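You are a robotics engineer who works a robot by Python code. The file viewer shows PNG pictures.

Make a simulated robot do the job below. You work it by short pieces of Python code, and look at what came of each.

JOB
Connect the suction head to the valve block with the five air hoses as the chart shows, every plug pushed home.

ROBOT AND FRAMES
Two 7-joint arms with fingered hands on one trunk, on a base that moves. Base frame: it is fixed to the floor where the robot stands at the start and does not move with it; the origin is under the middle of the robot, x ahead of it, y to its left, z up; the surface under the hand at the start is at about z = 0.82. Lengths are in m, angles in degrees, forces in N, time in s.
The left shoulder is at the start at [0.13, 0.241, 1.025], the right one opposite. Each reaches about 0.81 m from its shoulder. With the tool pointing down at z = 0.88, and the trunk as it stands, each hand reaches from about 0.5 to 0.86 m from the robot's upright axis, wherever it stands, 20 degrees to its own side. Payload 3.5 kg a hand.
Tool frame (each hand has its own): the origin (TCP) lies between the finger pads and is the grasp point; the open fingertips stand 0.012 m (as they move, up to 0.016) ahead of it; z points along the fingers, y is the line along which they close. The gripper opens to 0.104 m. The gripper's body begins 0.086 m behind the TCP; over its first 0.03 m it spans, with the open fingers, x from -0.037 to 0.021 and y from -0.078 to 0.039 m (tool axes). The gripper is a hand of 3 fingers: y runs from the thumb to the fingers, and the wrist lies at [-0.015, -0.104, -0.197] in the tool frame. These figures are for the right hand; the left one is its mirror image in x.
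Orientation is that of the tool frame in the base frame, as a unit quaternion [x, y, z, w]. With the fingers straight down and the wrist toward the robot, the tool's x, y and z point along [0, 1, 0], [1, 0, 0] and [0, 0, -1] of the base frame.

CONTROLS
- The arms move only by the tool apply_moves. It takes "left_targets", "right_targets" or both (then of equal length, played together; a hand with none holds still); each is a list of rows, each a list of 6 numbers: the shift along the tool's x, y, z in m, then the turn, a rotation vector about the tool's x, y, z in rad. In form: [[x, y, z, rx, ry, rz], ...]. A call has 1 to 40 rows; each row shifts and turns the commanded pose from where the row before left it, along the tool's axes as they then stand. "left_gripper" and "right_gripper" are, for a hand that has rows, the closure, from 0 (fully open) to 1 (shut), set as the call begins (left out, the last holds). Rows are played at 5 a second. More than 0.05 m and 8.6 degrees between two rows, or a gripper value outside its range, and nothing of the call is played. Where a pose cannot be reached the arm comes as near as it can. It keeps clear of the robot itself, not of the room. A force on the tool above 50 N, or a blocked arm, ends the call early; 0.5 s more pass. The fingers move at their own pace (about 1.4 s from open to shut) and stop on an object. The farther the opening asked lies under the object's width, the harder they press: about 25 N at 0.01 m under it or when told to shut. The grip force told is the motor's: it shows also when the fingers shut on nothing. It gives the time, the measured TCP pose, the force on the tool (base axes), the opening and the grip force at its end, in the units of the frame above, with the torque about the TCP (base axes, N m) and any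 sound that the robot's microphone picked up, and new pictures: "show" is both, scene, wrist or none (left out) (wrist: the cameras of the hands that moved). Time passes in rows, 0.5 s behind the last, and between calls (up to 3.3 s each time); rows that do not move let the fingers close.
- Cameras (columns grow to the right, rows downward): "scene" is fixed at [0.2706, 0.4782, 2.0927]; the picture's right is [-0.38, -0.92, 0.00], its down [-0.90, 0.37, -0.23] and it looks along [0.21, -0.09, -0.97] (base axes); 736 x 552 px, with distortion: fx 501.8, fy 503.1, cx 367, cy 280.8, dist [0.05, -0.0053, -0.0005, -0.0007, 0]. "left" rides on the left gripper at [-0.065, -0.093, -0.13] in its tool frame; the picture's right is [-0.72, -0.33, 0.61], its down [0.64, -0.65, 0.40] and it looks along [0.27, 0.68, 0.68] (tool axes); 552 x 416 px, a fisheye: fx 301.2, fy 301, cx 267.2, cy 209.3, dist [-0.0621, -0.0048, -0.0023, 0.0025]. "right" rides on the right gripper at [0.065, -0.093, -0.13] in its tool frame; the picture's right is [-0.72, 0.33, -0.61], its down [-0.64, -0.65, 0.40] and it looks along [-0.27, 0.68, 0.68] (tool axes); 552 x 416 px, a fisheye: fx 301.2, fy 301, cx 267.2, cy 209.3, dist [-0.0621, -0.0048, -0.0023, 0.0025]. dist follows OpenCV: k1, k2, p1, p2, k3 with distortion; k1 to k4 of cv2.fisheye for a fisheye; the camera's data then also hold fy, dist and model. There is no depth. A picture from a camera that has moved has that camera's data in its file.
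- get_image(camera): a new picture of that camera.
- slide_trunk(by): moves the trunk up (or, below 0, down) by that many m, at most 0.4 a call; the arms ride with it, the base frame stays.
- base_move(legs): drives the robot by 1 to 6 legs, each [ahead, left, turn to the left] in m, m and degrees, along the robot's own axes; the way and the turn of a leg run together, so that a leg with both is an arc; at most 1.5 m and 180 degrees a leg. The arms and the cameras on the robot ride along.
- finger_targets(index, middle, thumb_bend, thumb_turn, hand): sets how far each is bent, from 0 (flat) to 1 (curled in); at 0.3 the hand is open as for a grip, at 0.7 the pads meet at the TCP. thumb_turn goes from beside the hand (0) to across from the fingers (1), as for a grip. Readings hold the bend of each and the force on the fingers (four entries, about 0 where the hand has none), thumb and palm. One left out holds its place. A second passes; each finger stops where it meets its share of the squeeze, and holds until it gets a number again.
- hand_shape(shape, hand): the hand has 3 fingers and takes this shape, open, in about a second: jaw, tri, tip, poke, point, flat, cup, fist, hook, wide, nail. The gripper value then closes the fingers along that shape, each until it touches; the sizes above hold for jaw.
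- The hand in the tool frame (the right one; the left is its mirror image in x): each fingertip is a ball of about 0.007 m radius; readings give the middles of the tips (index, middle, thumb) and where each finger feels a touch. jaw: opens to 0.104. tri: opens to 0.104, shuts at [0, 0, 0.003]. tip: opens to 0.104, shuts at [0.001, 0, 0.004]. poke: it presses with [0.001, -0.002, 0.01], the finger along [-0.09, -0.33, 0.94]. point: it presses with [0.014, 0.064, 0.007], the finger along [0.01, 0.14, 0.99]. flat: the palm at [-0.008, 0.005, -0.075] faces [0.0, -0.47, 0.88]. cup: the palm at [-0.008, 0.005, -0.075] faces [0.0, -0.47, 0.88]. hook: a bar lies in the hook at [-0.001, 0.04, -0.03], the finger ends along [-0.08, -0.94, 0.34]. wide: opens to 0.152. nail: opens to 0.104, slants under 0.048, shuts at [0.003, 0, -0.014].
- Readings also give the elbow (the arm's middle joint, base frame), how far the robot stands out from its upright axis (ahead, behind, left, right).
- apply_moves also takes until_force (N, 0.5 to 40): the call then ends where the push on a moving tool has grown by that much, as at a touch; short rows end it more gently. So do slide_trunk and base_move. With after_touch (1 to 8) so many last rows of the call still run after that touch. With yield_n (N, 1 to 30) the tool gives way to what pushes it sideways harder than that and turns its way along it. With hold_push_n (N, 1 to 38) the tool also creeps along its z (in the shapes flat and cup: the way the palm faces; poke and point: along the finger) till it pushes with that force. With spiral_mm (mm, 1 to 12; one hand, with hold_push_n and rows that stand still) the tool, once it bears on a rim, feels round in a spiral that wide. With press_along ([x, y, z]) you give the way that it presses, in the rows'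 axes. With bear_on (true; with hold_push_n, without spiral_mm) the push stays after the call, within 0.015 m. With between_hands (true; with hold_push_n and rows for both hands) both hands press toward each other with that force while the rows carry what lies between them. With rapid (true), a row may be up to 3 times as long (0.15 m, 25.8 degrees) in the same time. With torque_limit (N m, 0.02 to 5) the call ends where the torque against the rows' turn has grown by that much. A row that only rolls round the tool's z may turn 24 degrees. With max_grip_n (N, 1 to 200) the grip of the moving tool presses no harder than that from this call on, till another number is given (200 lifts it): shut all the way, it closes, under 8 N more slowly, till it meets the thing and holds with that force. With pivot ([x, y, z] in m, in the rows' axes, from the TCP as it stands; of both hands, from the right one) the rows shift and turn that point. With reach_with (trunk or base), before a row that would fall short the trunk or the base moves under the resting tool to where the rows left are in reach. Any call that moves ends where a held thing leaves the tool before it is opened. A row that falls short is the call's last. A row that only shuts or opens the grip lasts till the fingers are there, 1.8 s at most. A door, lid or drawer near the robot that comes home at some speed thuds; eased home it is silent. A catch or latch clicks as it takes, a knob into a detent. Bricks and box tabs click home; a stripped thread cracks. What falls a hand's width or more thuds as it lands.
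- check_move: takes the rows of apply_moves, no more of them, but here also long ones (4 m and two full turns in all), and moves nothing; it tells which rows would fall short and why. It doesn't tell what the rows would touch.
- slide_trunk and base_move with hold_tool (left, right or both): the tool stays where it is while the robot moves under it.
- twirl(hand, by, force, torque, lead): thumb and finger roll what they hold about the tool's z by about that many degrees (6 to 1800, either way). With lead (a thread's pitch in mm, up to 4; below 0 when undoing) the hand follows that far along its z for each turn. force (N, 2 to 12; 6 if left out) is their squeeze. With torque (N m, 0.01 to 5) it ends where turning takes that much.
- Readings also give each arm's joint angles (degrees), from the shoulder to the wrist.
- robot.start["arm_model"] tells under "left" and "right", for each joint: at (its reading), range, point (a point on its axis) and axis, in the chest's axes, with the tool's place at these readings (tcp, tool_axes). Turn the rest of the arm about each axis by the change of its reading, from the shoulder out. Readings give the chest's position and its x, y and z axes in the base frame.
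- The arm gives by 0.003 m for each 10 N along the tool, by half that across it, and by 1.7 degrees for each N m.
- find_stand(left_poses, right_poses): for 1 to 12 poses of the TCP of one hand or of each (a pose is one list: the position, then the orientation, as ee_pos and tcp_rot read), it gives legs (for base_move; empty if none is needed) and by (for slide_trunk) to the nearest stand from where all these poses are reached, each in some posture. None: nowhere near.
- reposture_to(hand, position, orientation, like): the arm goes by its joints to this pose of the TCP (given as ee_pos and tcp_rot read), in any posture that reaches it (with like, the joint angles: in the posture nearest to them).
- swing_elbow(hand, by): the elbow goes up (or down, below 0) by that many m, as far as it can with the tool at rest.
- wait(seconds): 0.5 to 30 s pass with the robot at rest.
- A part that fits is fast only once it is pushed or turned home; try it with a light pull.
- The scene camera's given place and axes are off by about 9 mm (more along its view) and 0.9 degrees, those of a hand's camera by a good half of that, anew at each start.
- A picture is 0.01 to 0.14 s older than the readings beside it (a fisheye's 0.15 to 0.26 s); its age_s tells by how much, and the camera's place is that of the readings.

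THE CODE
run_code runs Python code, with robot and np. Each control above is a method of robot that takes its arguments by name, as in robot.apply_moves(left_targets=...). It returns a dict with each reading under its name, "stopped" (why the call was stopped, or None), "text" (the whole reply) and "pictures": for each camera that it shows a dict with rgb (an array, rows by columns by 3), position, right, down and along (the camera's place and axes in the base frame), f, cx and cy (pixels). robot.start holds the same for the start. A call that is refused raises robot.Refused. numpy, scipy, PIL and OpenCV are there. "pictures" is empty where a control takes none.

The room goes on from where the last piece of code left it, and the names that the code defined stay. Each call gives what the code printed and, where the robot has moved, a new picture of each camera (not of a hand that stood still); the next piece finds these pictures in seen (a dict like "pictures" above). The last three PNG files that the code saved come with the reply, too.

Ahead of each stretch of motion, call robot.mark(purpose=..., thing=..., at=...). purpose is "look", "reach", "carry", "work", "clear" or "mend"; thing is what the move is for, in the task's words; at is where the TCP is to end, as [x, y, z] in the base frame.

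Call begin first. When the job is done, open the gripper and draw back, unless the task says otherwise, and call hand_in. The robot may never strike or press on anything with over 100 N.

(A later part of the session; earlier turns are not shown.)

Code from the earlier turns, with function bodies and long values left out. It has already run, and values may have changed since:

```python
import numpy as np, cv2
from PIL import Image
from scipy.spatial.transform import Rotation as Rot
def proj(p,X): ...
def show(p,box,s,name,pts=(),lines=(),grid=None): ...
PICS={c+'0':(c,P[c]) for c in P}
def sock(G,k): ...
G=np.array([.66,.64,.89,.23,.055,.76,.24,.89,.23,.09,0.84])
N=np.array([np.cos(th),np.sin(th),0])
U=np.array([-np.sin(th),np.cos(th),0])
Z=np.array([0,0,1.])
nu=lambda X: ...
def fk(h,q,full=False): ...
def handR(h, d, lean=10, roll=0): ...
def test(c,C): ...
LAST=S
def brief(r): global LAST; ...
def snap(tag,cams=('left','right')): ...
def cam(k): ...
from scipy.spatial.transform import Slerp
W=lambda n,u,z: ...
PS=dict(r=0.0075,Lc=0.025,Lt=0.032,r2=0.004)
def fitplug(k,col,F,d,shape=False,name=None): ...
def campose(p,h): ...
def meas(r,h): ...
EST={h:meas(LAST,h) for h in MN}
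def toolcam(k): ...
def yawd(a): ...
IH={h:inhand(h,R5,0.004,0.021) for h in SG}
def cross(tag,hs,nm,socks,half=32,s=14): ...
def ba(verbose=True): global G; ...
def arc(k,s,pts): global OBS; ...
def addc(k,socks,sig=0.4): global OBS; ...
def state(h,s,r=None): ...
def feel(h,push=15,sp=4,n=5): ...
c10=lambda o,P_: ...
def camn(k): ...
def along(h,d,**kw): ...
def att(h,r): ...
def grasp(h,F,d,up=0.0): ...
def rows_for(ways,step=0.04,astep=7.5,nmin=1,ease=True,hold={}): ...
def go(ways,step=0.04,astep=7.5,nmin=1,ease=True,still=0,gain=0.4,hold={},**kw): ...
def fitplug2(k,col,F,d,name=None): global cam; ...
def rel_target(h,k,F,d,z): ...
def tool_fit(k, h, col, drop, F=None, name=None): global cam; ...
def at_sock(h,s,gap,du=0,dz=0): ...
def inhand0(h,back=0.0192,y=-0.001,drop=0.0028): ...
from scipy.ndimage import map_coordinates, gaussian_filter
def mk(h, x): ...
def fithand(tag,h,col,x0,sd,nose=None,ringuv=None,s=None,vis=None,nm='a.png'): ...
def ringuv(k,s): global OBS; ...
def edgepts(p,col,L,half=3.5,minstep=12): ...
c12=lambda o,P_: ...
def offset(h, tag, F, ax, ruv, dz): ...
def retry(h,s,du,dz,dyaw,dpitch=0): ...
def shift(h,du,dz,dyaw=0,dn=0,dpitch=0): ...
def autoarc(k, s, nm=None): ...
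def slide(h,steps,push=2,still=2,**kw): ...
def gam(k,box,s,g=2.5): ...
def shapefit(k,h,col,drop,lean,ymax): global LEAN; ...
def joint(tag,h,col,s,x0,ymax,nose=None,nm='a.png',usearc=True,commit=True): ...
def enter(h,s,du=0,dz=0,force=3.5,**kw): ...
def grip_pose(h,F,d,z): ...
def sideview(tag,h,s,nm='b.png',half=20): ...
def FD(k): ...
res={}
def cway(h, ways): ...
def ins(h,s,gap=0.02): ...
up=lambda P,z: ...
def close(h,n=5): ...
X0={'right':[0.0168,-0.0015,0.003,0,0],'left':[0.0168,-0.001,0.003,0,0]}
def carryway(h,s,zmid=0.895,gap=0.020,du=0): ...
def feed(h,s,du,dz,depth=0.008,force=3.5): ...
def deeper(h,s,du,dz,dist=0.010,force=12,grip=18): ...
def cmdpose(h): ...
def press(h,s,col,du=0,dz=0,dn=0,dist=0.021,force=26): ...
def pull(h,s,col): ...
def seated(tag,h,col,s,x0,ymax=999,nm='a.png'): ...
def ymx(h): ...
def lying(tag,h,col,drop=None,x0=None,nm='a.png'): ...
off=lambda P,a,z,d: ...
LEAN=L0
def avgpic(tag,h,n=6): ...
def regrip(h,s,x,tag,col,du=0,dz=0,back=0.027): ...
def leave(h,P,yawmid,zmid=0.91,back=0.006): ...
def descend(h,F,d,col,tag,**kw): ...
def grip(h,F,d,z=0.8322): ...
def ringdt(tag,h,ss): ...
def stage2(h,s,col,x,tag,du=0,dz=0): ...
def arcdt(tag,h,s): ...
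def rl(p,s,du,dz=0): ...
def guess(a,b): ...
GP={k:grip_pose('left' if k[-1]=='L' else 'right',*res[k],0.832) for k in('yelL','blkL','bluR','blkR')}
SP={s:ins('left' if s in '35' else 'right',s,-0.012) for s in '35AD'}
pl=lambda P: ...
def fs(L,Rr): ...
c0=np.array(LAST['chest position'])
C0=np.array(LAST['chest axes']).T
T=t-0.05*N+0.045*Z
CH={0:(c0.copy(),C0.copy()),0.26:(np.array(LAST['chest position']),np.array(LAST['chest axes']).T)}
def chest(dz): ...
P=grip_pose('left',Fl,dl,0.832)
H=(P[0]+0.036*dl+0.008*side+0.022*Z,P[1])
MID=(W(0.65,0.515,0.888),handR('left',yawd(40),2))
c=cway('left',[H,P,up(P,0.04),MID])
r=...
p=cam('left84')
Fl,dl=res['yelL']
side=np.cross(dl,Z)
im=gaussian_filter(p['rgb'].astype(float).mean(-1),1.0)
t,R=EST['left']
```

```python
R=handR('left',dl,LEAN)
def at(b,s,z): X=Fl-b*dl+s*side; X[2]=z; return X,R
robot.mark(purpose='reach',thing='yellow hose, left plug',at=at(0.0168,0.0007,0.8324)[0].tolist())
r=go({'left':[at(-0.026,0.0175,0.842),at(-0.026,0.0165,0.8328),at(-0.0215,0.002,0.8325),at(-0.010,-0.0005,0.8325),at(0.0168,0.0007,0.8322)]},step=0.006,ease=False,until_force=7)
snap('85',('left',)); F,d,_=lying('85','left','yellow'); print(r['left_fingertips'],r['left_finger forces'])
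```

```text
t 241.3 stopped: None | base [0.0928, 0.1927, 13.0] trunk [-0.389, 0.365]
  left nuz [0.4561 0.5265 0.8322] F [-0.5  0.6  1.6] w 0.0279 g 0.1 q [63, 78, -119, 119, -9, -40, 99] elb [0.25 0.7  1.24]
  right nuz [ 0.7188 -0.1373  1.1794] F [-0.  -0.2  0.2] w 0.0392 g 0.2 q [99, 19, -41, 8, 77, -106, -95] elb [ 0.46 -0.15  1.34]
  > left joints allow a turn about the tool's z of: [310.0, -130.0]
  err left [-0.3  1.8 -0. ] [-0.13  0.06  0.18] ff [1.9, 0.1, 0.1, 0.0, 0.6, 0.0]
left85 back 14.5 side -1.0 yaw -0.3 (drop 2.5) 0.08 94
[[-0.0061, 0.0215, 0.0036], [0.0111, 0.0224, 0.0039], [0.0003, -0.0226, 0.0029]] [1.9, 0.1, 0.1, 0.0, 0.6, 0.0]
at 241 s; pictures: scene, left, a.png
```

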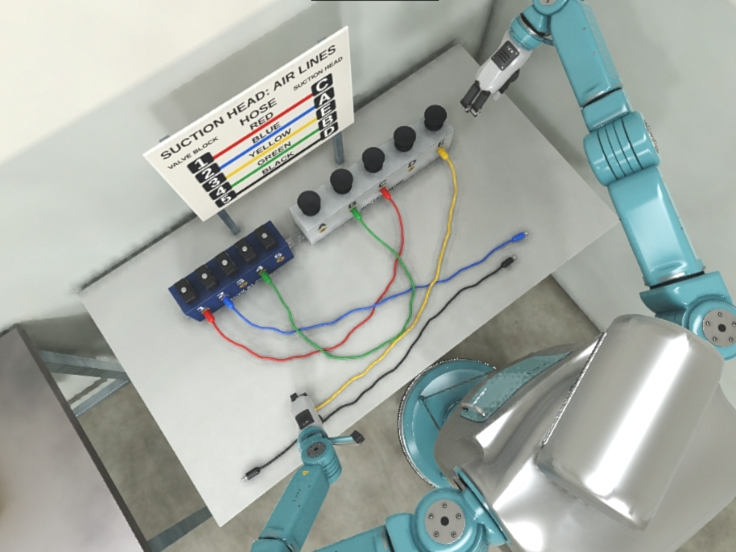

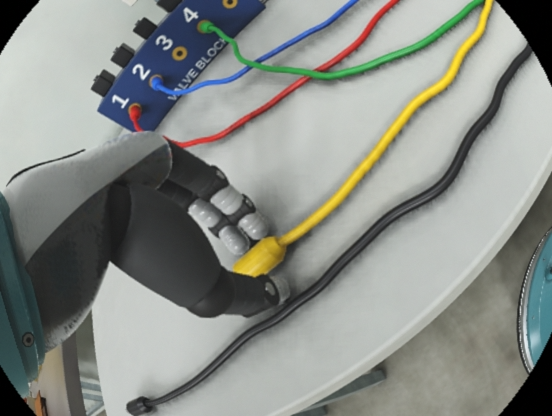

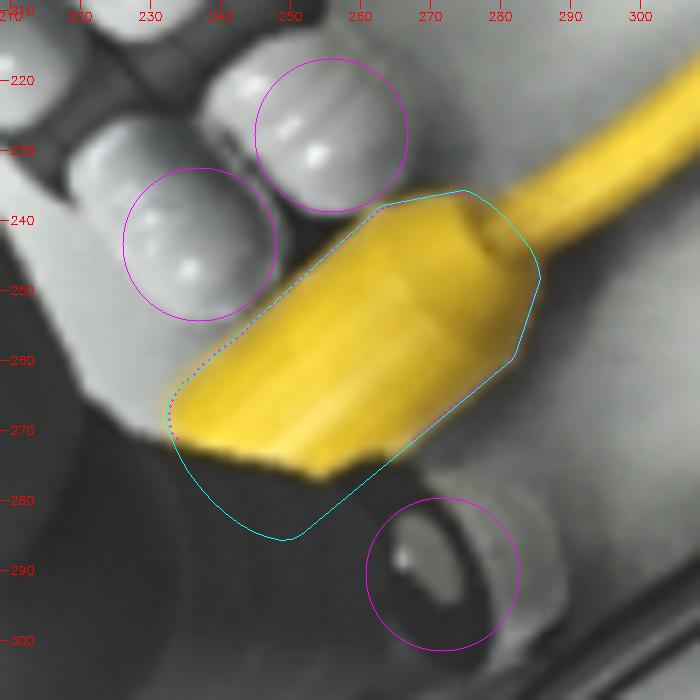

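```python
ok=grip('left',F,d,0.8323)
r=LAST
if r['left_grasp_force']<6: r=close('left',1)
if r['left_grasp_force']>6 and 0.008<r['left_width']<0.016:
    t,R=EST['left']; MID=(W(0.655,0.50,0.890),handR('left',yawd(30),2))
    Rm=Slerp([0,1],Rot.from_matrix([R,MID[1]]))([0.15]).as_matrix(); a=t+0.15*(MID[0]-t); a[2]=t[2]+0.035
    robot.mark(purpose='carry',thing='yellow plug to valve port 3',at=at_sock('left','3',0.02)[0].tolist())
    r=go({'left':[(t+0.008*Z,R),(a,Rm[0]),MID]},step=0.035,astep=7)
    r=brief(robot.slide_trunk(by=-0.126-r['trunk travel left (down, up)'][0] if False else r['trunk travel left (down, up)'][0]+0.126,hold_tool='left'))
    for h in('left','right'): EST[h]=meas(r,h); print(h,nu(EST[h][0]))
    print(r['left_fingertips'])
    snap('86'); x=seated('86','left','yellow','3',X0['left'],261)
    cway('left',[at_sock('left','3',0.04,0,0.005),at_sock('left','3',0.0),SP['3']])
```

```text
t 242.6 stopped: None | base [0.0928, 0.1927, 13.0] trunk [-0.389, 0.365]
  left nuz [0.4551 0.5229 0.8332] F [ 0.3 -1.   2.6] w 0.0103 g 9.1 q [63, 77, -119, 119, -9, -40, 99] elb [0.25 0.69 1.24]
  right nuz [ 0.7188 -0.1375  1.1795] F [ 0.2  0.1 -0.3] w 0.0392 g 0.0 q [99, 20, -41, 9, 77, -106, -95] elb [ 0.46 -0.15  1.34]
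  > left joints allow a turn about the tool's z of: [310.0, -120.0]
  err left [-0.6 -0.1  0.3] [-0.25  0.18 -0.38] ff [10.6, 2.4, 0.1, 0.1, 10.0, 0.0]
[[-0.0052, 0.0134, 0.0047], [0.0114, 0.0137, 0.0042], [0.0004, -0.0133, 0.0035]] [10.6, 2.4, 0.1, 0.1, 10.0, 0.0]
t 246.7 stopped: None | base [0.0928, 0.1927, 13.0] trunk [-0.389, 0.365]
  left nuz [0.6545 0.4994 0.891 ] F [ 0.4 -0.4  1.3] w 0.0109 g 6.8 q [53, 51, -61, 68, 101, -52, -62] elb [0.34 0.63 1.16]
  right nuz [ 0.7192 -0.1373  1.1795] F [ 0.7  0.7 -0.5] w 0.0392 g 0.0 q [99, 20, -38, 10, 75, -106, -94] elb [ 0.46 -0.16  1.34]
  > left joints allow a turn about the tool's z of: [40.0, -30.0]
  err left [-0.  -0.2  1.4] [-0.02 -0.16  0.2 ] ff [5.7, 2.2, 0.1, 0.0, 7.8, 0.1]
t 251.1 stopped: the force on the tool passed its limit at 54 N (the readings are from after the stop); the commanded pose is now the measured one | base [0.0926, 0.1927, 13.0] trunk [-0.137, 0.617]
  left nuz [0.6526 0.5015 0.8929] F [ 0.7  0.4 -0.3] w 0.011 g 7.2 q [82, 74, -49, 104, 105, -75, -33] elb [0.36 0.69 1.01]
  right nuz [ 0.7645 -0.1358  0.831 ] F [-9.9  0.8  7.4] w 0.0339 g 9.3 q [106, 17, -26, 1, 60, -106, -100] elb [ 0.55 -0.15  1.05]
  > stops so far: 1, the hardest at 54 N
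  > stopped: the force on the tool passed its limit at 54 N (the readings are from after the stop); the commanded pose is now the measured one
  > the right hand was carried 0.046 m aside
left [0.6525 0.5021 0.8925]
right [ 0.7648 -0.136   0.8305]
[[-0.0058, 0.0132, 0.0036], [0.0112, 0.0138, 0.0026], [0.0004, -0.0133, 0.0035]]
left86 back 20.3 y -1.2 drop 2.9 yaw 0.3 pitch -0.2 n 43 res 0.09
   front-socket [-132.5   33.3   20. ] world yaw 28.6, nose up 0.5
left every row is in reach
left fingertips at the last pose, as now bent (base frame): [[0.669, 0.632, 0.867], [0.685, 0.635, 0.869], [0.669, 0.659, 0.869]]
at 251 s; hardest force stop 54 N; pictures: scene, right, left, a.png
```

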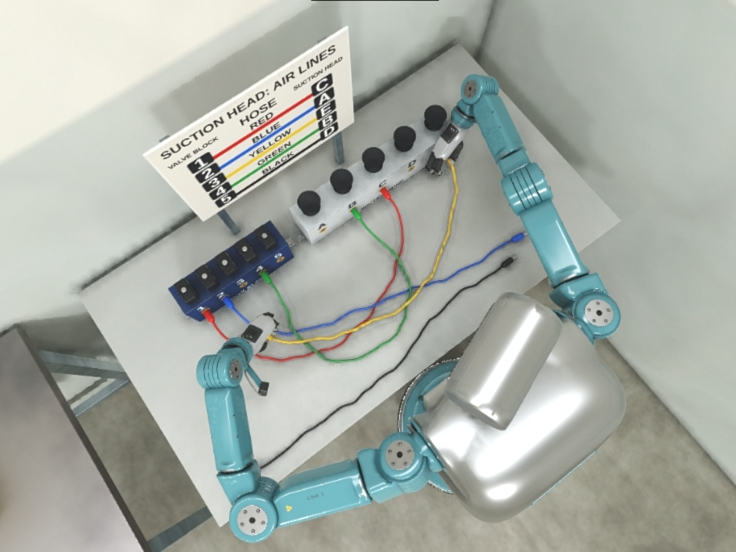

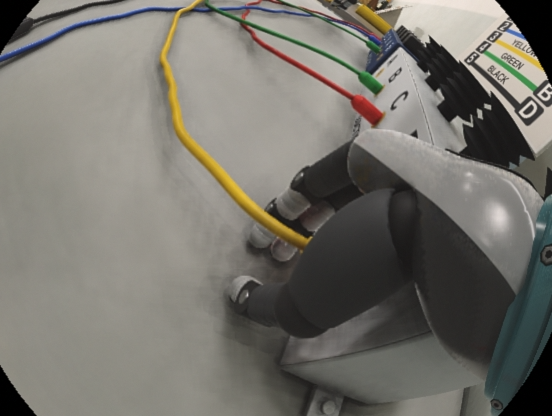

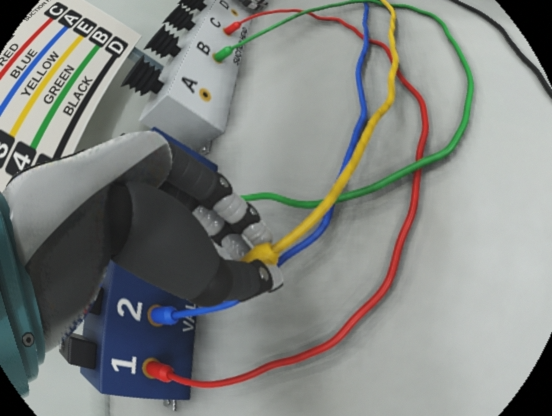

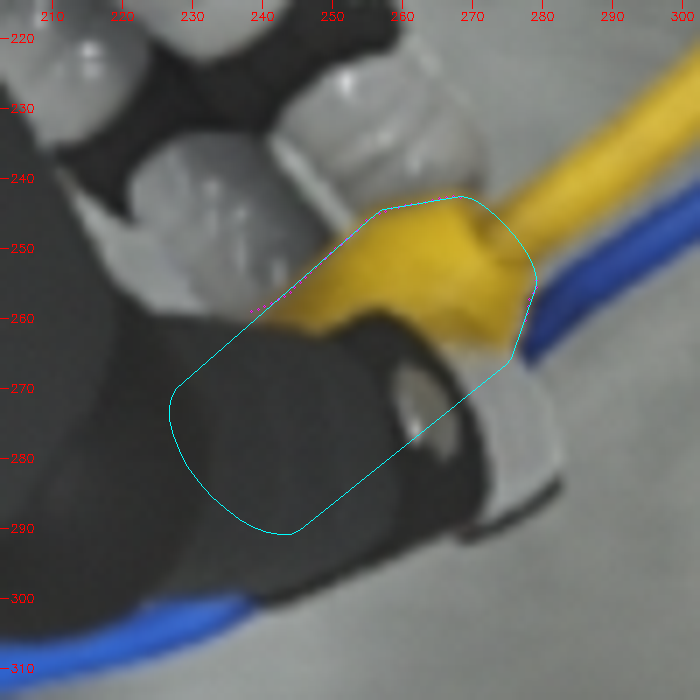

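```python
xl=np.array([0.0203,-0.0012,0.003,0.0,0.0]); IH['left']=mk('left',xl)
t,R=EST['right']; print(nu(R[:,2]),LAST['right_finger forces'],LAST['right_fingertips'])
RW=[(t-0.008*N+0.006*Z,R),(t-0.016*N+0.05*Z,R),(t-0.05*N+0.085*Z,R)]
c=cway('right',RW)
robot.mark(purpose='mend',thing='lift the right hand off the table; yellow plug on to valve port 3',at=RW[-1][0].tolist())
r=go({'right':RW,'left':[at_sock('left','3',0.045,0.002,0.008),at_sock('left','3',0.020,0,0.0003)]},step=0.02,astep=5,still=1)
snap('87',('left','right','scene')); print(r['left_fingertips'],r['left_finger forces']); x=seated('87','left','yellow','3',xl,260); autoarc('left87','3','b.png')
```

```text
[-0.1488 -0.0051 -0.9889] [0.1, 7.8, 0.0, 0.1, 0.1, 8.5] [[0.0048, 0.0187, 0.0026], [-0.0116, 0.0211, 0.0016], [0.0002, -0.0147, -0.0004]]
right right hand would fall short: row 1, 2, 3 (row 1: joint 4 at its end (1 is at the shoulder); short by 0.008 m and 0.0 degrees; another posture of the arm reaches the last pose; with reach_with the robot looks for a place from which the rows are in reach)
right fingertips at the last pose, as now bent (base frame): [[0.717, 0.045, 0.911], [0.731, 0.051, 0.909], [0.729, 0.013, 0.913]]
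t 252.9 stopped: None | base [0.0928, 0.1927, 13.0] trunk [-0.137, 0.617]
  left nuz [0.664  0.4987 0.8905] F [-0.1 -0.1 -0.4] w 0.0114 g 7.2 q [83, 70, -49, 100, 106, -78, -39] elb [0.38 0.68 1.  ]
  right nuz [ 0.7641 -0.1369  0.8353] F [-1.2 -1.1  7.9] w 0.0375 g 0.1 q [106, 17, -26, 0, 60, -107, -99] elb [ 0.55 -0.15  1.05]
  > right hand out of reach, approached as far as the arm can: row 2 (row 2: joint 4 at its end (1 is at the shoulder); short by 0.011 m and 0.0 degrees)
  > left joints allow a turn about the tool's z of: [140.0, -200.0]
  > right joints allow a turn about the tool's z of: [0.0, 0.0]
  > stops so far: 1, the hardest at 54 N
  err right [ 49.9  -1.1 -81. ] [ 0.13  0.55 -0.25] ff [0.0, 7.8, 0.0, 0.0, 0.0, 2.9]
  err left [-97.1  19.6  17.9] [-0.12 -0.51 25.35] ff [5.3, 1.4, 0.0, 0.0, 6.8, 0.0]
[[-0.0041, 0.0132, 0.0034], [0.0113, 0.0139, 0.0037], [0.0001, -0.0139, 0.003]] [5.3, 1.4, 0.0, 0.0, 6.8, 0.0]
left87 back 21.3 y -1.0 drop 3.3 yaw -0.9 pitch 0.4 n 40 res 0.14
   front-socket [-118.7   28.7   17.9] world yaw 25.3, nose up 0.0
no arc
at 253 s; pictures: scene, right, left, a.png
```

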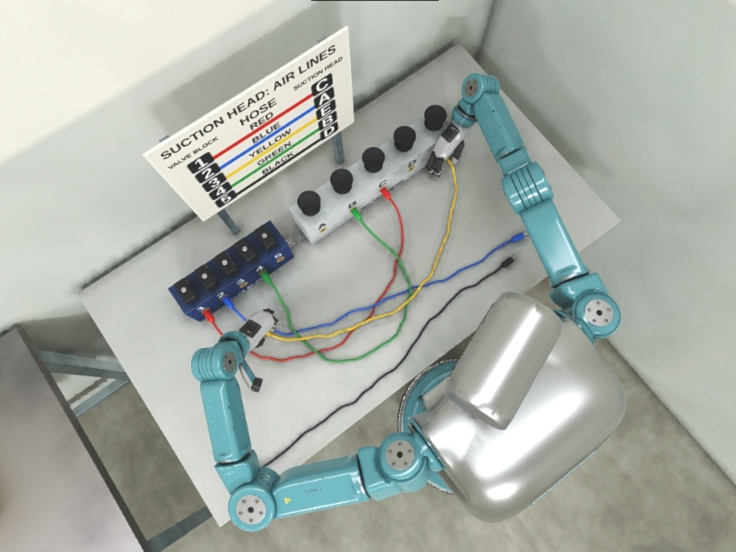

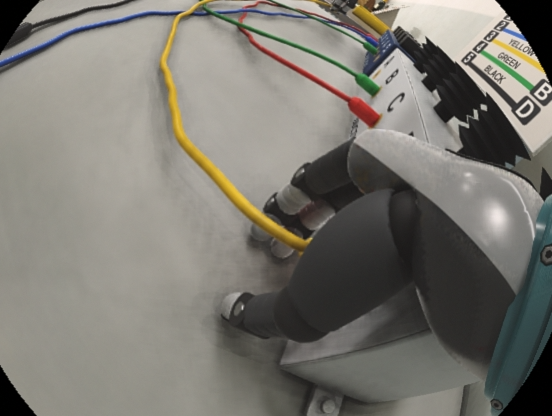

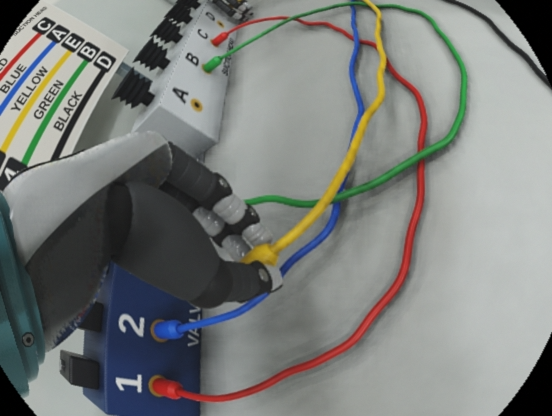

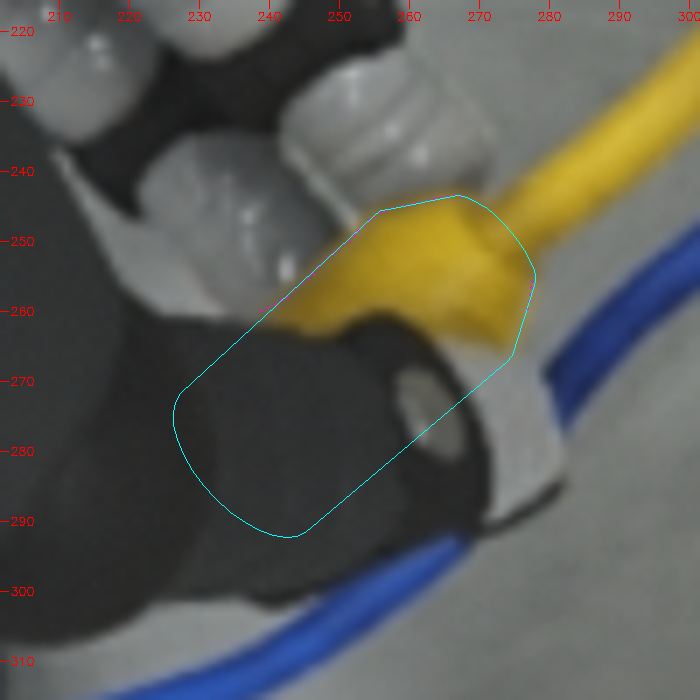

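```python
for h in('left','right'): EST[h]=meas(LAST,h)
t,R=EST['right']; c1=np.array(LAST['chest position']); C1=np.array(LAST['chest axes']).T; q=np.array(LAST['right_joint angles'])
tt,RR,pts,axs=fk('right',q,True); print(nu(c1+C1@tt),[nu(c1+C1@p_).round(3) for p_ in pts])
for q4 in(0,2,5,10,15,20,25,30,40):
    qq=q.copy(); qq[3]=q4; pts=fk('right',qq,True)[2]; print(q4,np.linalg.norm(pts[5]-pts[1]).round(4),end=' | ')
print()
def rot(R,deg): return Rot.from_rotvec(np.radians(deg)*U).as_matrix()@R
for nm,w in dict(up=[(t+0.02*Z,R),(t+0.05*Z,R),(t+0.09*Z,R)],upb=[(t+0.02*Z-0.001*N,R),(t+0.05*Z-0.003*N,R),(t+0.09*Z-0.008*N,R)],
    pitch=[(t+0.02*Z,R),(t+0.05*Z,rot(R,-3)),(t+0.09*Z,rot(R,-6))],up2=[(t+0.02*Z,R),(t+0.05*Z,R),(t+0.12*Z,R),(t+0.12*Z-0.05*N,R)]).items():
    rw=rows_for({'right':w},step=0.02); print(nm,robot.check_move(**rw)['text'].split('\n')[0])
```

```text
[ 0.7623 -0.1374  0.8343] [array([ 0.254, -0.006,  1.036]), array([ 0.254, -0.073,  1.036]), array([ 0.34 , -0.1  ,  1.034]), array([ 0.546, -0.149,  1.056]), array([ 0.628, -0.187,  1.029]), array([ 0.809, -0.242,  1.027]), array([ 0.802, -0.209,  0.983])]
0 0.58 | 2 0.5809 | 5 0.582 | 10 0.5828 | 15 0.5826 | 20 0.5812 | 25 0.5787 | 30 0.5751 | 40 0.5647 | 
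up right hand would fall short: row 6 (row 6: joint 6 at its end (1 is at the shoulder); short by 0.012 m and 0.0 degrees; the last pose is in reach with the trunk moved by -0.05 m; with reach_with the robot looks for a place from which the rows are in reach)
upb every row is in reach
pitch right hand would fall short: row 3, 4, 7 (row 3: joint 4 at its end (1 is at the shoulder); short by 0.009 m and 1.0 degrees; another posture of the arm reaches the last pose; with reach_with the robot looks for a place from which the rows are in reach)
up2 right hand would fall short: row 5, 7 (row 5: joint 6 at its end (1 is at the shoulder); short by 0.009 m and 0.0 degrees; another posture of the arm reaches the last pose; with reach_with the robot looks for a place from which the rows are in reach)
at 253 s; pictures: scene
```

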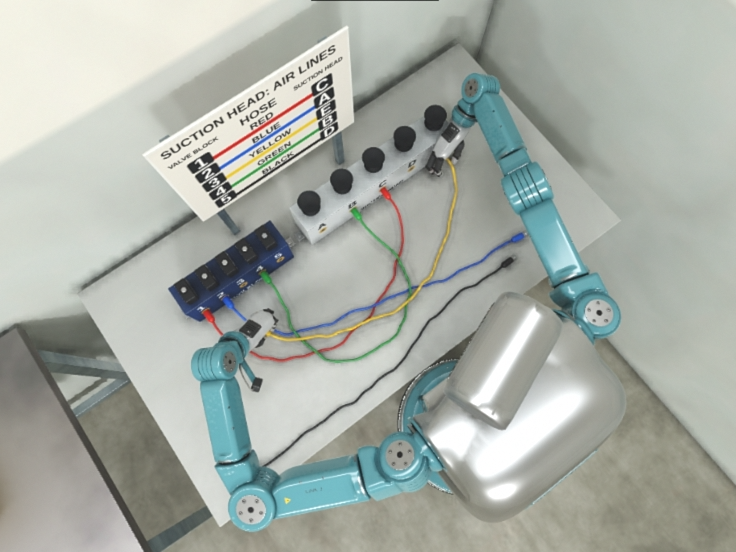

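```python
xl=np.array([0.0218,-0.001,0.0032,np.radians(-0.3),0.0]); IH['left']=mk('left',xl)
ways={'right':[(t+0.02*Z-0.001*N,R),(t+0.05*Z-0.003*N,R),(t+0.075*Z-0.006*N,R)],'left':[at_sock('left','3',0.045,0.002,0.007),at_sock('left','3',0.020,0,0.0003)]}
rw=rows_for(ways,step=0.025,astep=6); c=robot.check_move(**rw); print(len(rw['left_targets']),c['text'].split('\n')[0])
if 'every row' in c['text']:
    robot.mark(purpose='mend',thing='lift the right hand off the table; yellow plug on to valve port 3',at=ways['right'][-1][0].tolist())
    r=go(ways,step=0.025,astep=6)
    snap('88',('left','right')); print(r['left_fingertips'],r['left_finger forces']); x=seated('88','left','yellow','3',xl,260); autoarc('left88','3','b.png')
```

```text
8 every row is in reach
t 255.7 stopped: None | base [0.0928, 0.1927, 13.0] trunk [-0.137, 0.617]
  left nuz [0.7607 0.4791 0.873 ] F [-0.   0.3 -0.2] w 0.0095 g 7.1 q [95, 41, -54, 54, 102, -98, -76] elb [0.5  0.59 1.  ]
  right nuz [ 0.7572 -0.1371  0.9049] F [ 0.2 -0.5  0.5] w 0.0384 g 0.0 q [112, 17, -29, 2, 63, -113, -94] elb [ 0.54 -0.15  1.09]
  > left joints allow a turn about the tool's z of: [20.0, -230.0]
  > right joints allow a turn about the tool's z of: [0.0, 0.0]
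  > stops so far: 1, the hardest at 54 N
  err right [-1.2  0.3 -5. ] [-0.27  0.89 -0.08] ff [0.1, 0.0, 0.0, 0.0, 0.0, 0.1]
  err left [ 0.3 -0.5 -0.6] [0.43 0.15 0.16] ff [5.0, 2.3, 0.0, 0.0, 7.2, 0.0]
[[-0.0066, 0.012, 0.0058], [0.01, 0.0134, 0.004], [0.0017, -0.0144, 0.0027]] [5.0, 2.3, 0.0, 0.0, 7.2, 0.0]
left88 back 22.1 y -1.0 drop 3.5 yaw -0.6 pitch 0.2 n 37 res 0.17
   front-socket [-19.6  -0.1  -0.3] world yaw 0.3, nose up -0.3
left88 3 ring shift [ 0.81 -1.64] 35
at 256 s; pictures: scene, right, left, a.png, b.png
```

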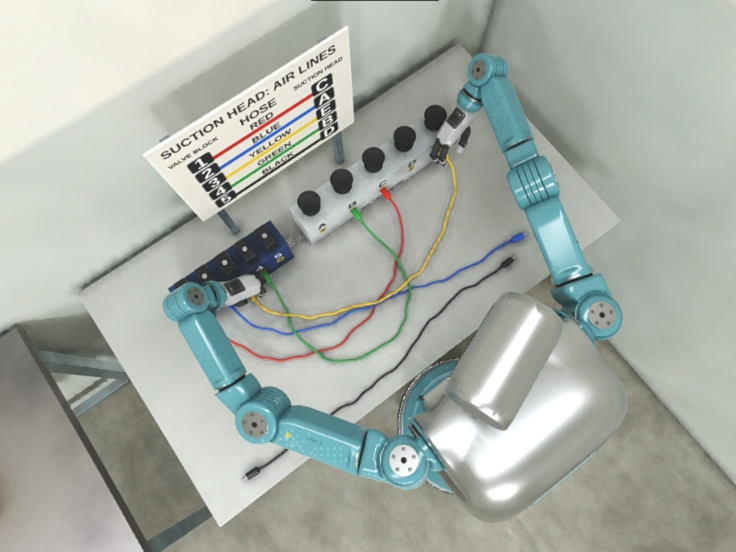

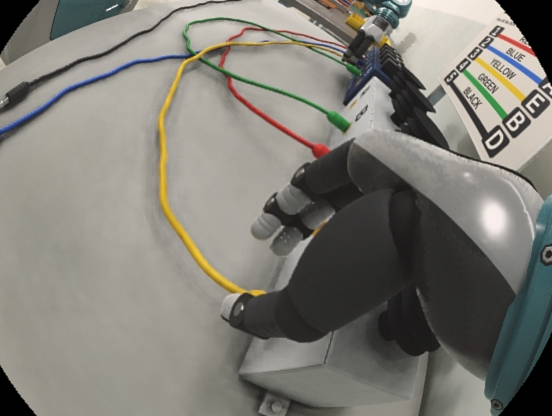

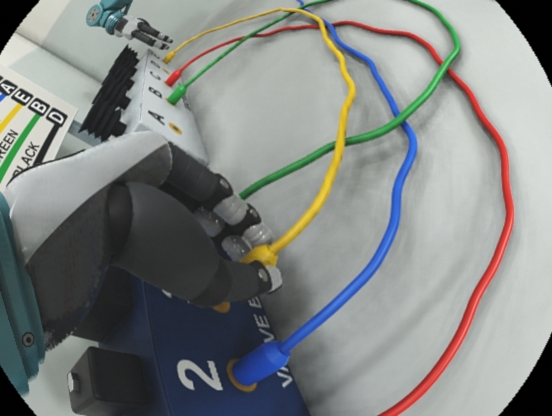

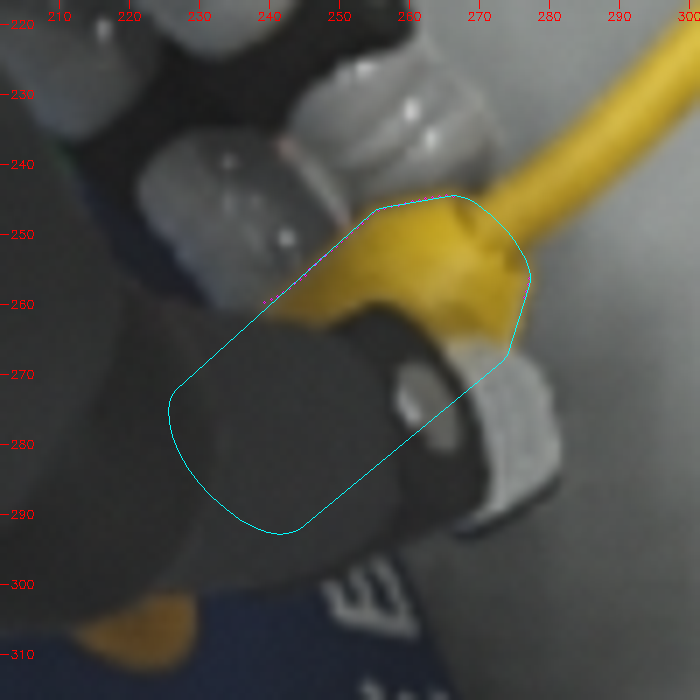

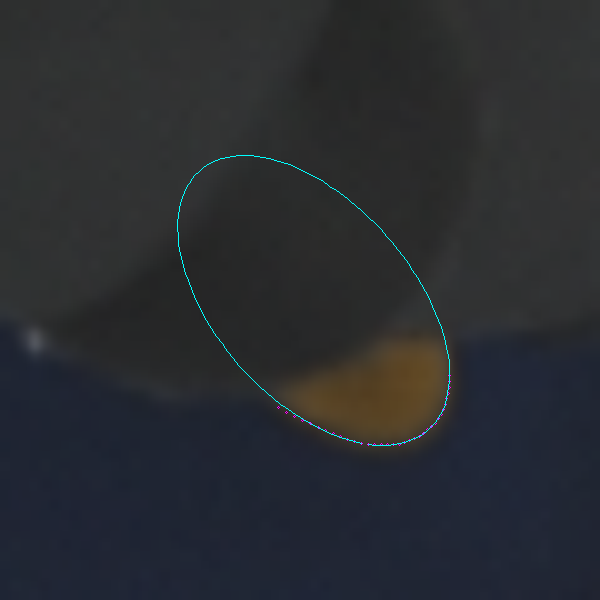

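```python
e=arcdt('88','left','3'); EST['left']=(EST['left'][0]+0.7*e,EST['left'][1])
xl=np.array([0.0223,-0.001,0.0034,np.radians(-0.2),0.0]); IH['left']=mk('left',xl)
r=feed('left','3',0,0.0003,force=4)
snap('89',('left',)); x=seated('89','left','yellow','3',xl,260)
```

```text
left88 3 ring shift [ 0.81 -1.64] 35
dt [ 0.3  0.4 -0. ] res [-0.09  0.78]
t 257.7 stopped: stopped in row 7 (left hand): the force on the tool changed by as much as was asked; the commanded pose now lies on the row's line, as far along as the tool got | base [0.0929, 0.1927, 13.0] trunk [-0.138, 0.616]
  left nuz [0.765  0.4774 0.873 ] F [-1.6 -0.2  0.3] w 0.0116 g 9.8 q [96, 39, -54, 50, 101, -99, -78] elb [0.51 0.58 1.01]
  right nuz [ 0.7571 -0.1372  0.9049] F [-0.5  0.  -0.1] w 0.0384 g 0.1 q [112, 17, -29, 2, 63, -113, -94] elb [ 0.54 -0.15  1.09]
  > left joints allow a turn about the tool's z of: [20.0, -230.0]
  > stops so far: 1, the hardest at 54 N
  > stopped in row 7 (left hand): the force on the tool changed by as much as was asked; the commanded pose now lies on the row's line, as far along as the tool got
  est left [0.7652 0.4778 0.8734]
   left front - socket (mm) [-14.5  -1.2   0. ] F [-1.6 -0.2  0.3] M [0.02 0.04 0.01] tips [[-0.0062, 0.0119, 0.0043], [0.0102, 0.0131, 0.003], [0.0002, -0.0131, 0.0033]] [8.1, 2.2, 0.1, 0.0, 9.0, 0.1]
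left89 back 22.0 y -0.4 drop 3.7 yaw -1.7 pitch 0.7 n 39 res 0.16
   front-socket [-14.8  -1.3  -0.5] world yaw 1.6, nose up -1.2
at 258 s; pictures: scene, left, a.png
```

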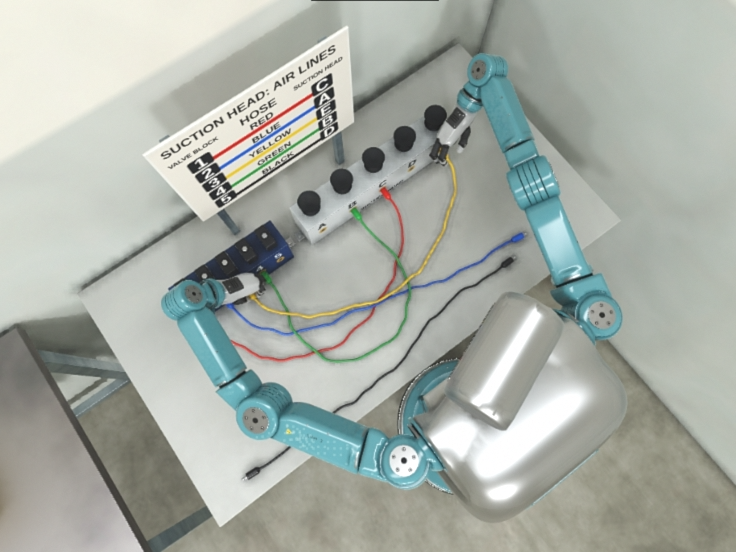

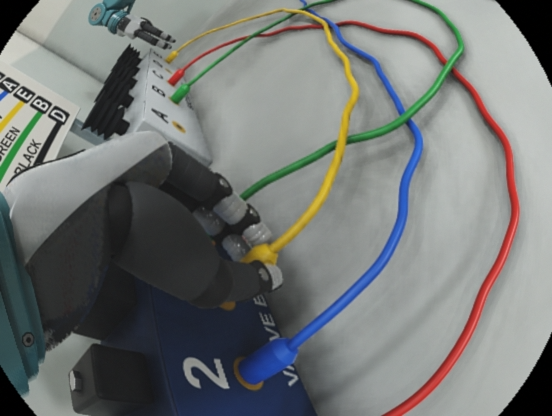

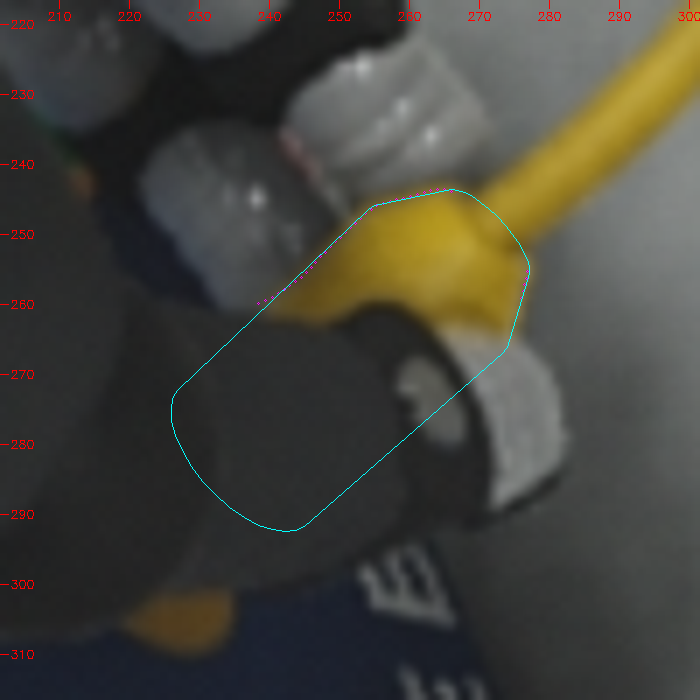

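```python
def rel(tag,h,s,x):
    # nose against the hole, both in the same picture
    k=h+tag; p=toolcam(k); uv=autoarc(k,s); t,R=EST[h]; F,a=mk(h,x); nose=F+0.015*a
    d=proj(p,nose)-uv; S_=(sock(G,s)-t)@R
    J=np.array([(proj(p,S_+0.001*(R.T@v))-proj(p,S_)) for v in(N,U,Z)]).T
    print('nose - ring px',d.round(2),'J',J.round(2).tolist(),'est',(nu(t+R@nose-sock(G,s))*1e3).round(1))
    for n_ in(-5,0,0.5,1): print('  n',n_,'-> u,z',np.linalg.solve(J[:,1:],d-J[:,0]*n_).round(2))
rel('89','left','3',x); print(LAST['left_wrist_force'],LAST['left_moment'])
sv=EST['left']
EST['left']=campose(PICS['left88'][1],'left'); rel('88','left','3',[0.0221,-0.001,0.0035,np.radians(-0.6),np.radians(0.2)])
EST['left']=campose(PICS['left62'][1],'left'); rel('62','left','2',[0.0161,-0.0017,0.0036,np.radians(-3.8),np.radians(-0.2)])
EST['left']=sv
```

```text
left89 3 ring shift [-0.   -0.14] 32
nose - ring px [0.04 0.  ] J [[-0.98, 0.39, -1.15], [0.8, 1.27, -0.31]] est [ 0.2 -0.8 -0.9]
  n -5 -> u,z [4.52 5.75]
  n 0 -> u,z [-0.01 -0.04]
  n 0.5 -> u,z [-0.46 -0.62]
  n 1 -> u,z [-0.92 -1.2 ]
[-1.5, -0.6, 0.3] [0.01, 0.04, 0.01]
left88 3 ring shift [ 0.81 -1.64] 35
nose - ring px [ 4.76 -2.66] J [[-0.94, 0.38, -1.16], [0.77, 1.27, -0.28]] est [-4.7 -0.7 -1.1]
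  n -5 -> u,z [1.02 0.29]
  n 0 -> u,z [-3.24 -5.19]
  n 0.5 -> u,z [-3.67 -5.74]
  n 1 -> u,z [-4.1  -6.29]
left62 2 ring shift [-0.9  -0.01] 34
nose - ring px [ 6.55 -2.3 ] J [[-0.97, 0.4, -1.16], [0.8, 1.27, -0.29]] est [-5.   1.3 -0.2]
  n -5 -> u,z [ 1.08 -1.11]
  n 0 -> u,z [-3.36 -6.79]
  n 0.5 -> u,z [-3.81 -7.36]
  n 1 -> u,z [-4.25 -7.93]
at 258 s; pictures: none, as the robot has not moved
```

```python
robot.mark(purpose='work',thing='yellow plug into port 3',at=(EST['left'][0]+0.004*N).tolist())
r=slide('left',[(0.0005,0.0004),(0.0005,0.0004)],push=2.5,still=3); state('left','3')
snap('90',('left',)); x=seated('90','left','yellow','3',x,260)
```

```text
t 258.9 stopped: None | base [0.0928, 0.1927, 13.0] trunk [-0.138, 0.616]
  left nuz [0.7653 0.4796 0.8753] F [-3.8 -1.3 -1.4] w 0.0112 g 9.7 q [96, 39, -54, 50, 101, -99, -78] elb [0.5  0.58 1.01]
  right nuz [ 0.757  -0.1371  0.9049] F [ 0.1 -0.2 -1.3] w 0.0384 g 0.2 q [112, 17, -29, 2, 63, -113, -94] elb [ 0.54 -0.15  1.09]
  > left joints allow a turn about the tool's z of: [20.0, -230.0]
  > stops so far: 1, the hardest at 54 N
  est left [0.7658 0.479  0.8747]
   left front - socket (mm) [-13.9   0.    1.4] F [-3.8 -1.3 -1.4] M [-0.01  0.03  0.  ] tips [[-0.0062, 0.0119, 0.0043], [0.01, 0.0131, 0.0046], [0.0002, -0.0131, 0.0033]] [8.4, 2.5, 0.0, 0.0, 8.6, 0.1]
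left90 back 22.0 y -0.1 drop 3.9 yaw -1.7 pitch 0.5 n 40 res 0.12
   front-socket [-14.2  -0.3   0.7] world yaw 1.5, nose up -1.0
at 259 s; pictures: scene, a.png
```

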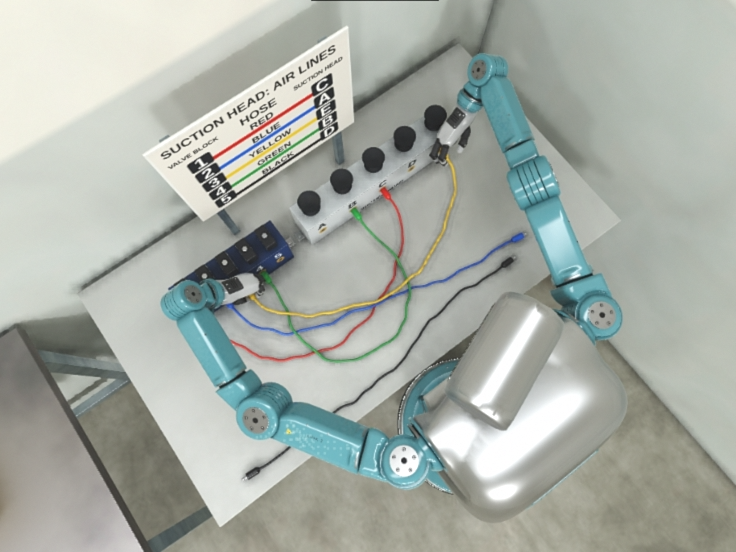

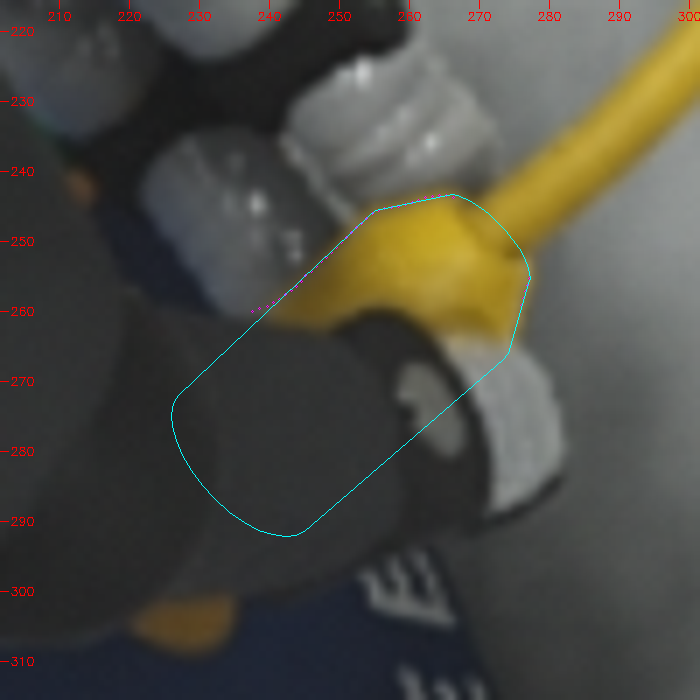

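```python
rel('90','left','3',x)
r=slide('left',[(-0.0006,-0.0006),(-0.0005,-0.0006),(-0.0004,-0.0006),(-0.0003,-0.0005)],push=2,still=3); state('left','3')
snap('91',('left',)); x=seated('91','left','yellow','3',x,260)
```

```text
left90 3 ring shift [-1.09 -0.42] 31
nose - ring px [-0.18  0.77] J [[-0.97, 0.39, -1.14], [0.8, 1.26, -0.31]] est [0.8 0.1 0.4]
  n -5 -> u,z [5.33 6.29]
  n 0 -> u,z [0.72 0.41]
  n 0.5 -> u,z [ 0.25 -0.18]
  n 1 -> u,z [-0.21 -0.77]
t 260.5 stopped: None | base [0.0928, 0.1927, 13.0] trunk [-0.138, 0.616]
  left nuz [0.7661 0.477  0.8714] F [-0.6  0.   0.9] w 0.0099 g 7.5 q [96, 39, -54, 50, 101, -98, -78] elb [0.5  0.58 1.01]
  right nuz [ 0.7572 -0.1372  0.9048] F [-0.1 -0.3 -0.4] w 0.0384 g 0.0 q [112, 17, -29, 2, 63, -113, -94] elb [ 0.54 -0.15  1.09]
  > left joints allow a turn about the tool's z of: [20.0, -230.0]
  > stops so far: 1, the hardest at 54 N
  est left [0.7653 0.4775 0.872 ]
   left front - socket (mm) [-14.4  -1.4  -1.3] F [-0.6  0.   0.9] M [ 0.05  0.01 -0.01] tips [[-0.0062, 0.0119, 0.0043], [0.0104, 0.0128, 0.0031], [0.0004, -0.0144, 0.0034]] [6.6, 2.2, 0.0, 0.1, 7.8, 0.0]
left91 back 22.2 y -0.6 drop 3.9 yaw -0.8 pitch -0.0 n 38 res 0.1
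   front-socket [-14.5  -1.6  -1.8] world yaw 0.7, nose up -0.5
at 261 s; pictures: scene, a.png
```

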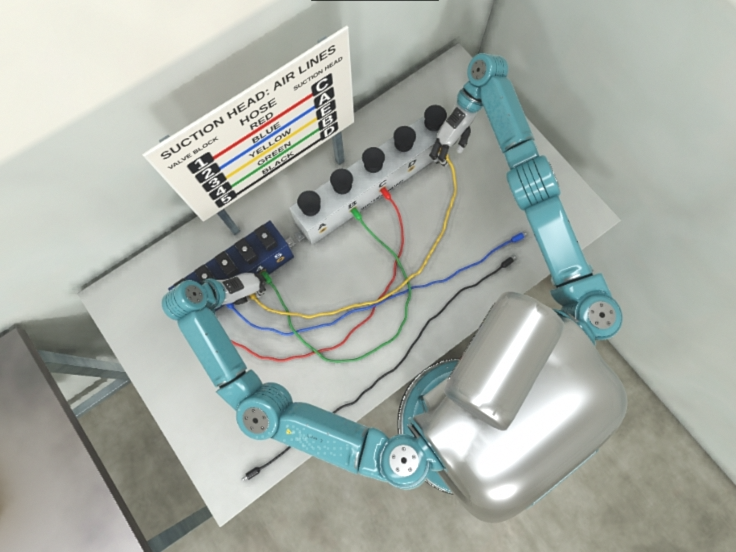

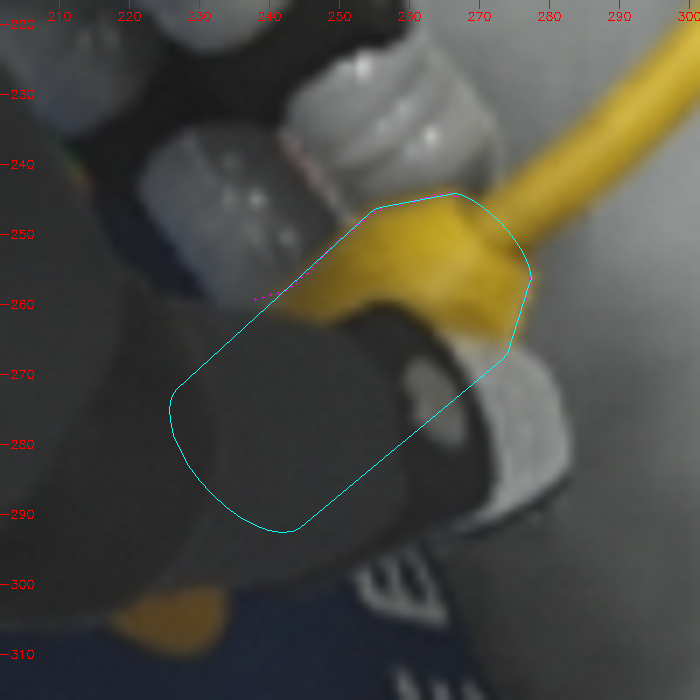

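```python
rel('91','left','3',x)
def circ(p,F,a,b,r):
    e1=np.cross(a,[0,0,1.]); e1/=np.linalg.norm(e1); e2=np.cross(a,e1); an=np.linspace(0,2*np.pi,60)
    return proj(p,F-b*a+r*(np.outer(np.cos(an),e1)+np.outer(np.sin(an),e2)))
ims=[]
for k,xx in(('left85',[0.0145,-0.001,0.0025,np.radians(-0.3),0]),('left91',x)):
    q=dict(toolcam(k)); q['rgb']=np.clip((q['rgb'].astype(float)-40)*1.3,0,255).astype(np.uint8); F,a=mk('left',xx); m=proj(q,F-0.024*a).astype(int)
    b=(m[0]-22,m[1]-20,m[0]+22,m[1]+20)
    ims.append(np.vstack([show(q,b,16,None,[],[circ(q,F,a,PS['Lc'],PS['r']),circ(q,F,a,PS['Lt'],PS['r2'])]),show(q,b,16,None)]))
Image.fromarray(np.hstack(ims)).save('a.png')
Image.fromarray(np.hstack([gam('right88',(340,20,400,80),12,1.3),gam('left88',(135,20,195,80),12,1.2)])).save('b.png')
```

```text
left91 3 ring shift [ 0.84 -0.65] 33
nose - ring px [ 0.58 -0.48] J [[-0.98, 0.39, -1.16], [0.8, 1.28, -0.31]] est [ 0.5 -1.4 -1.9]
  n -5 -> u,z [3.97 5.06]
  n 0 -> u,z [-0.54 -0.68]
  n 0.5 -> u,z [-0.99 -1.25]
  n 1 -> u,z [-1.44 -1.83]
at 261 s; pictures: a.png, b.png
```

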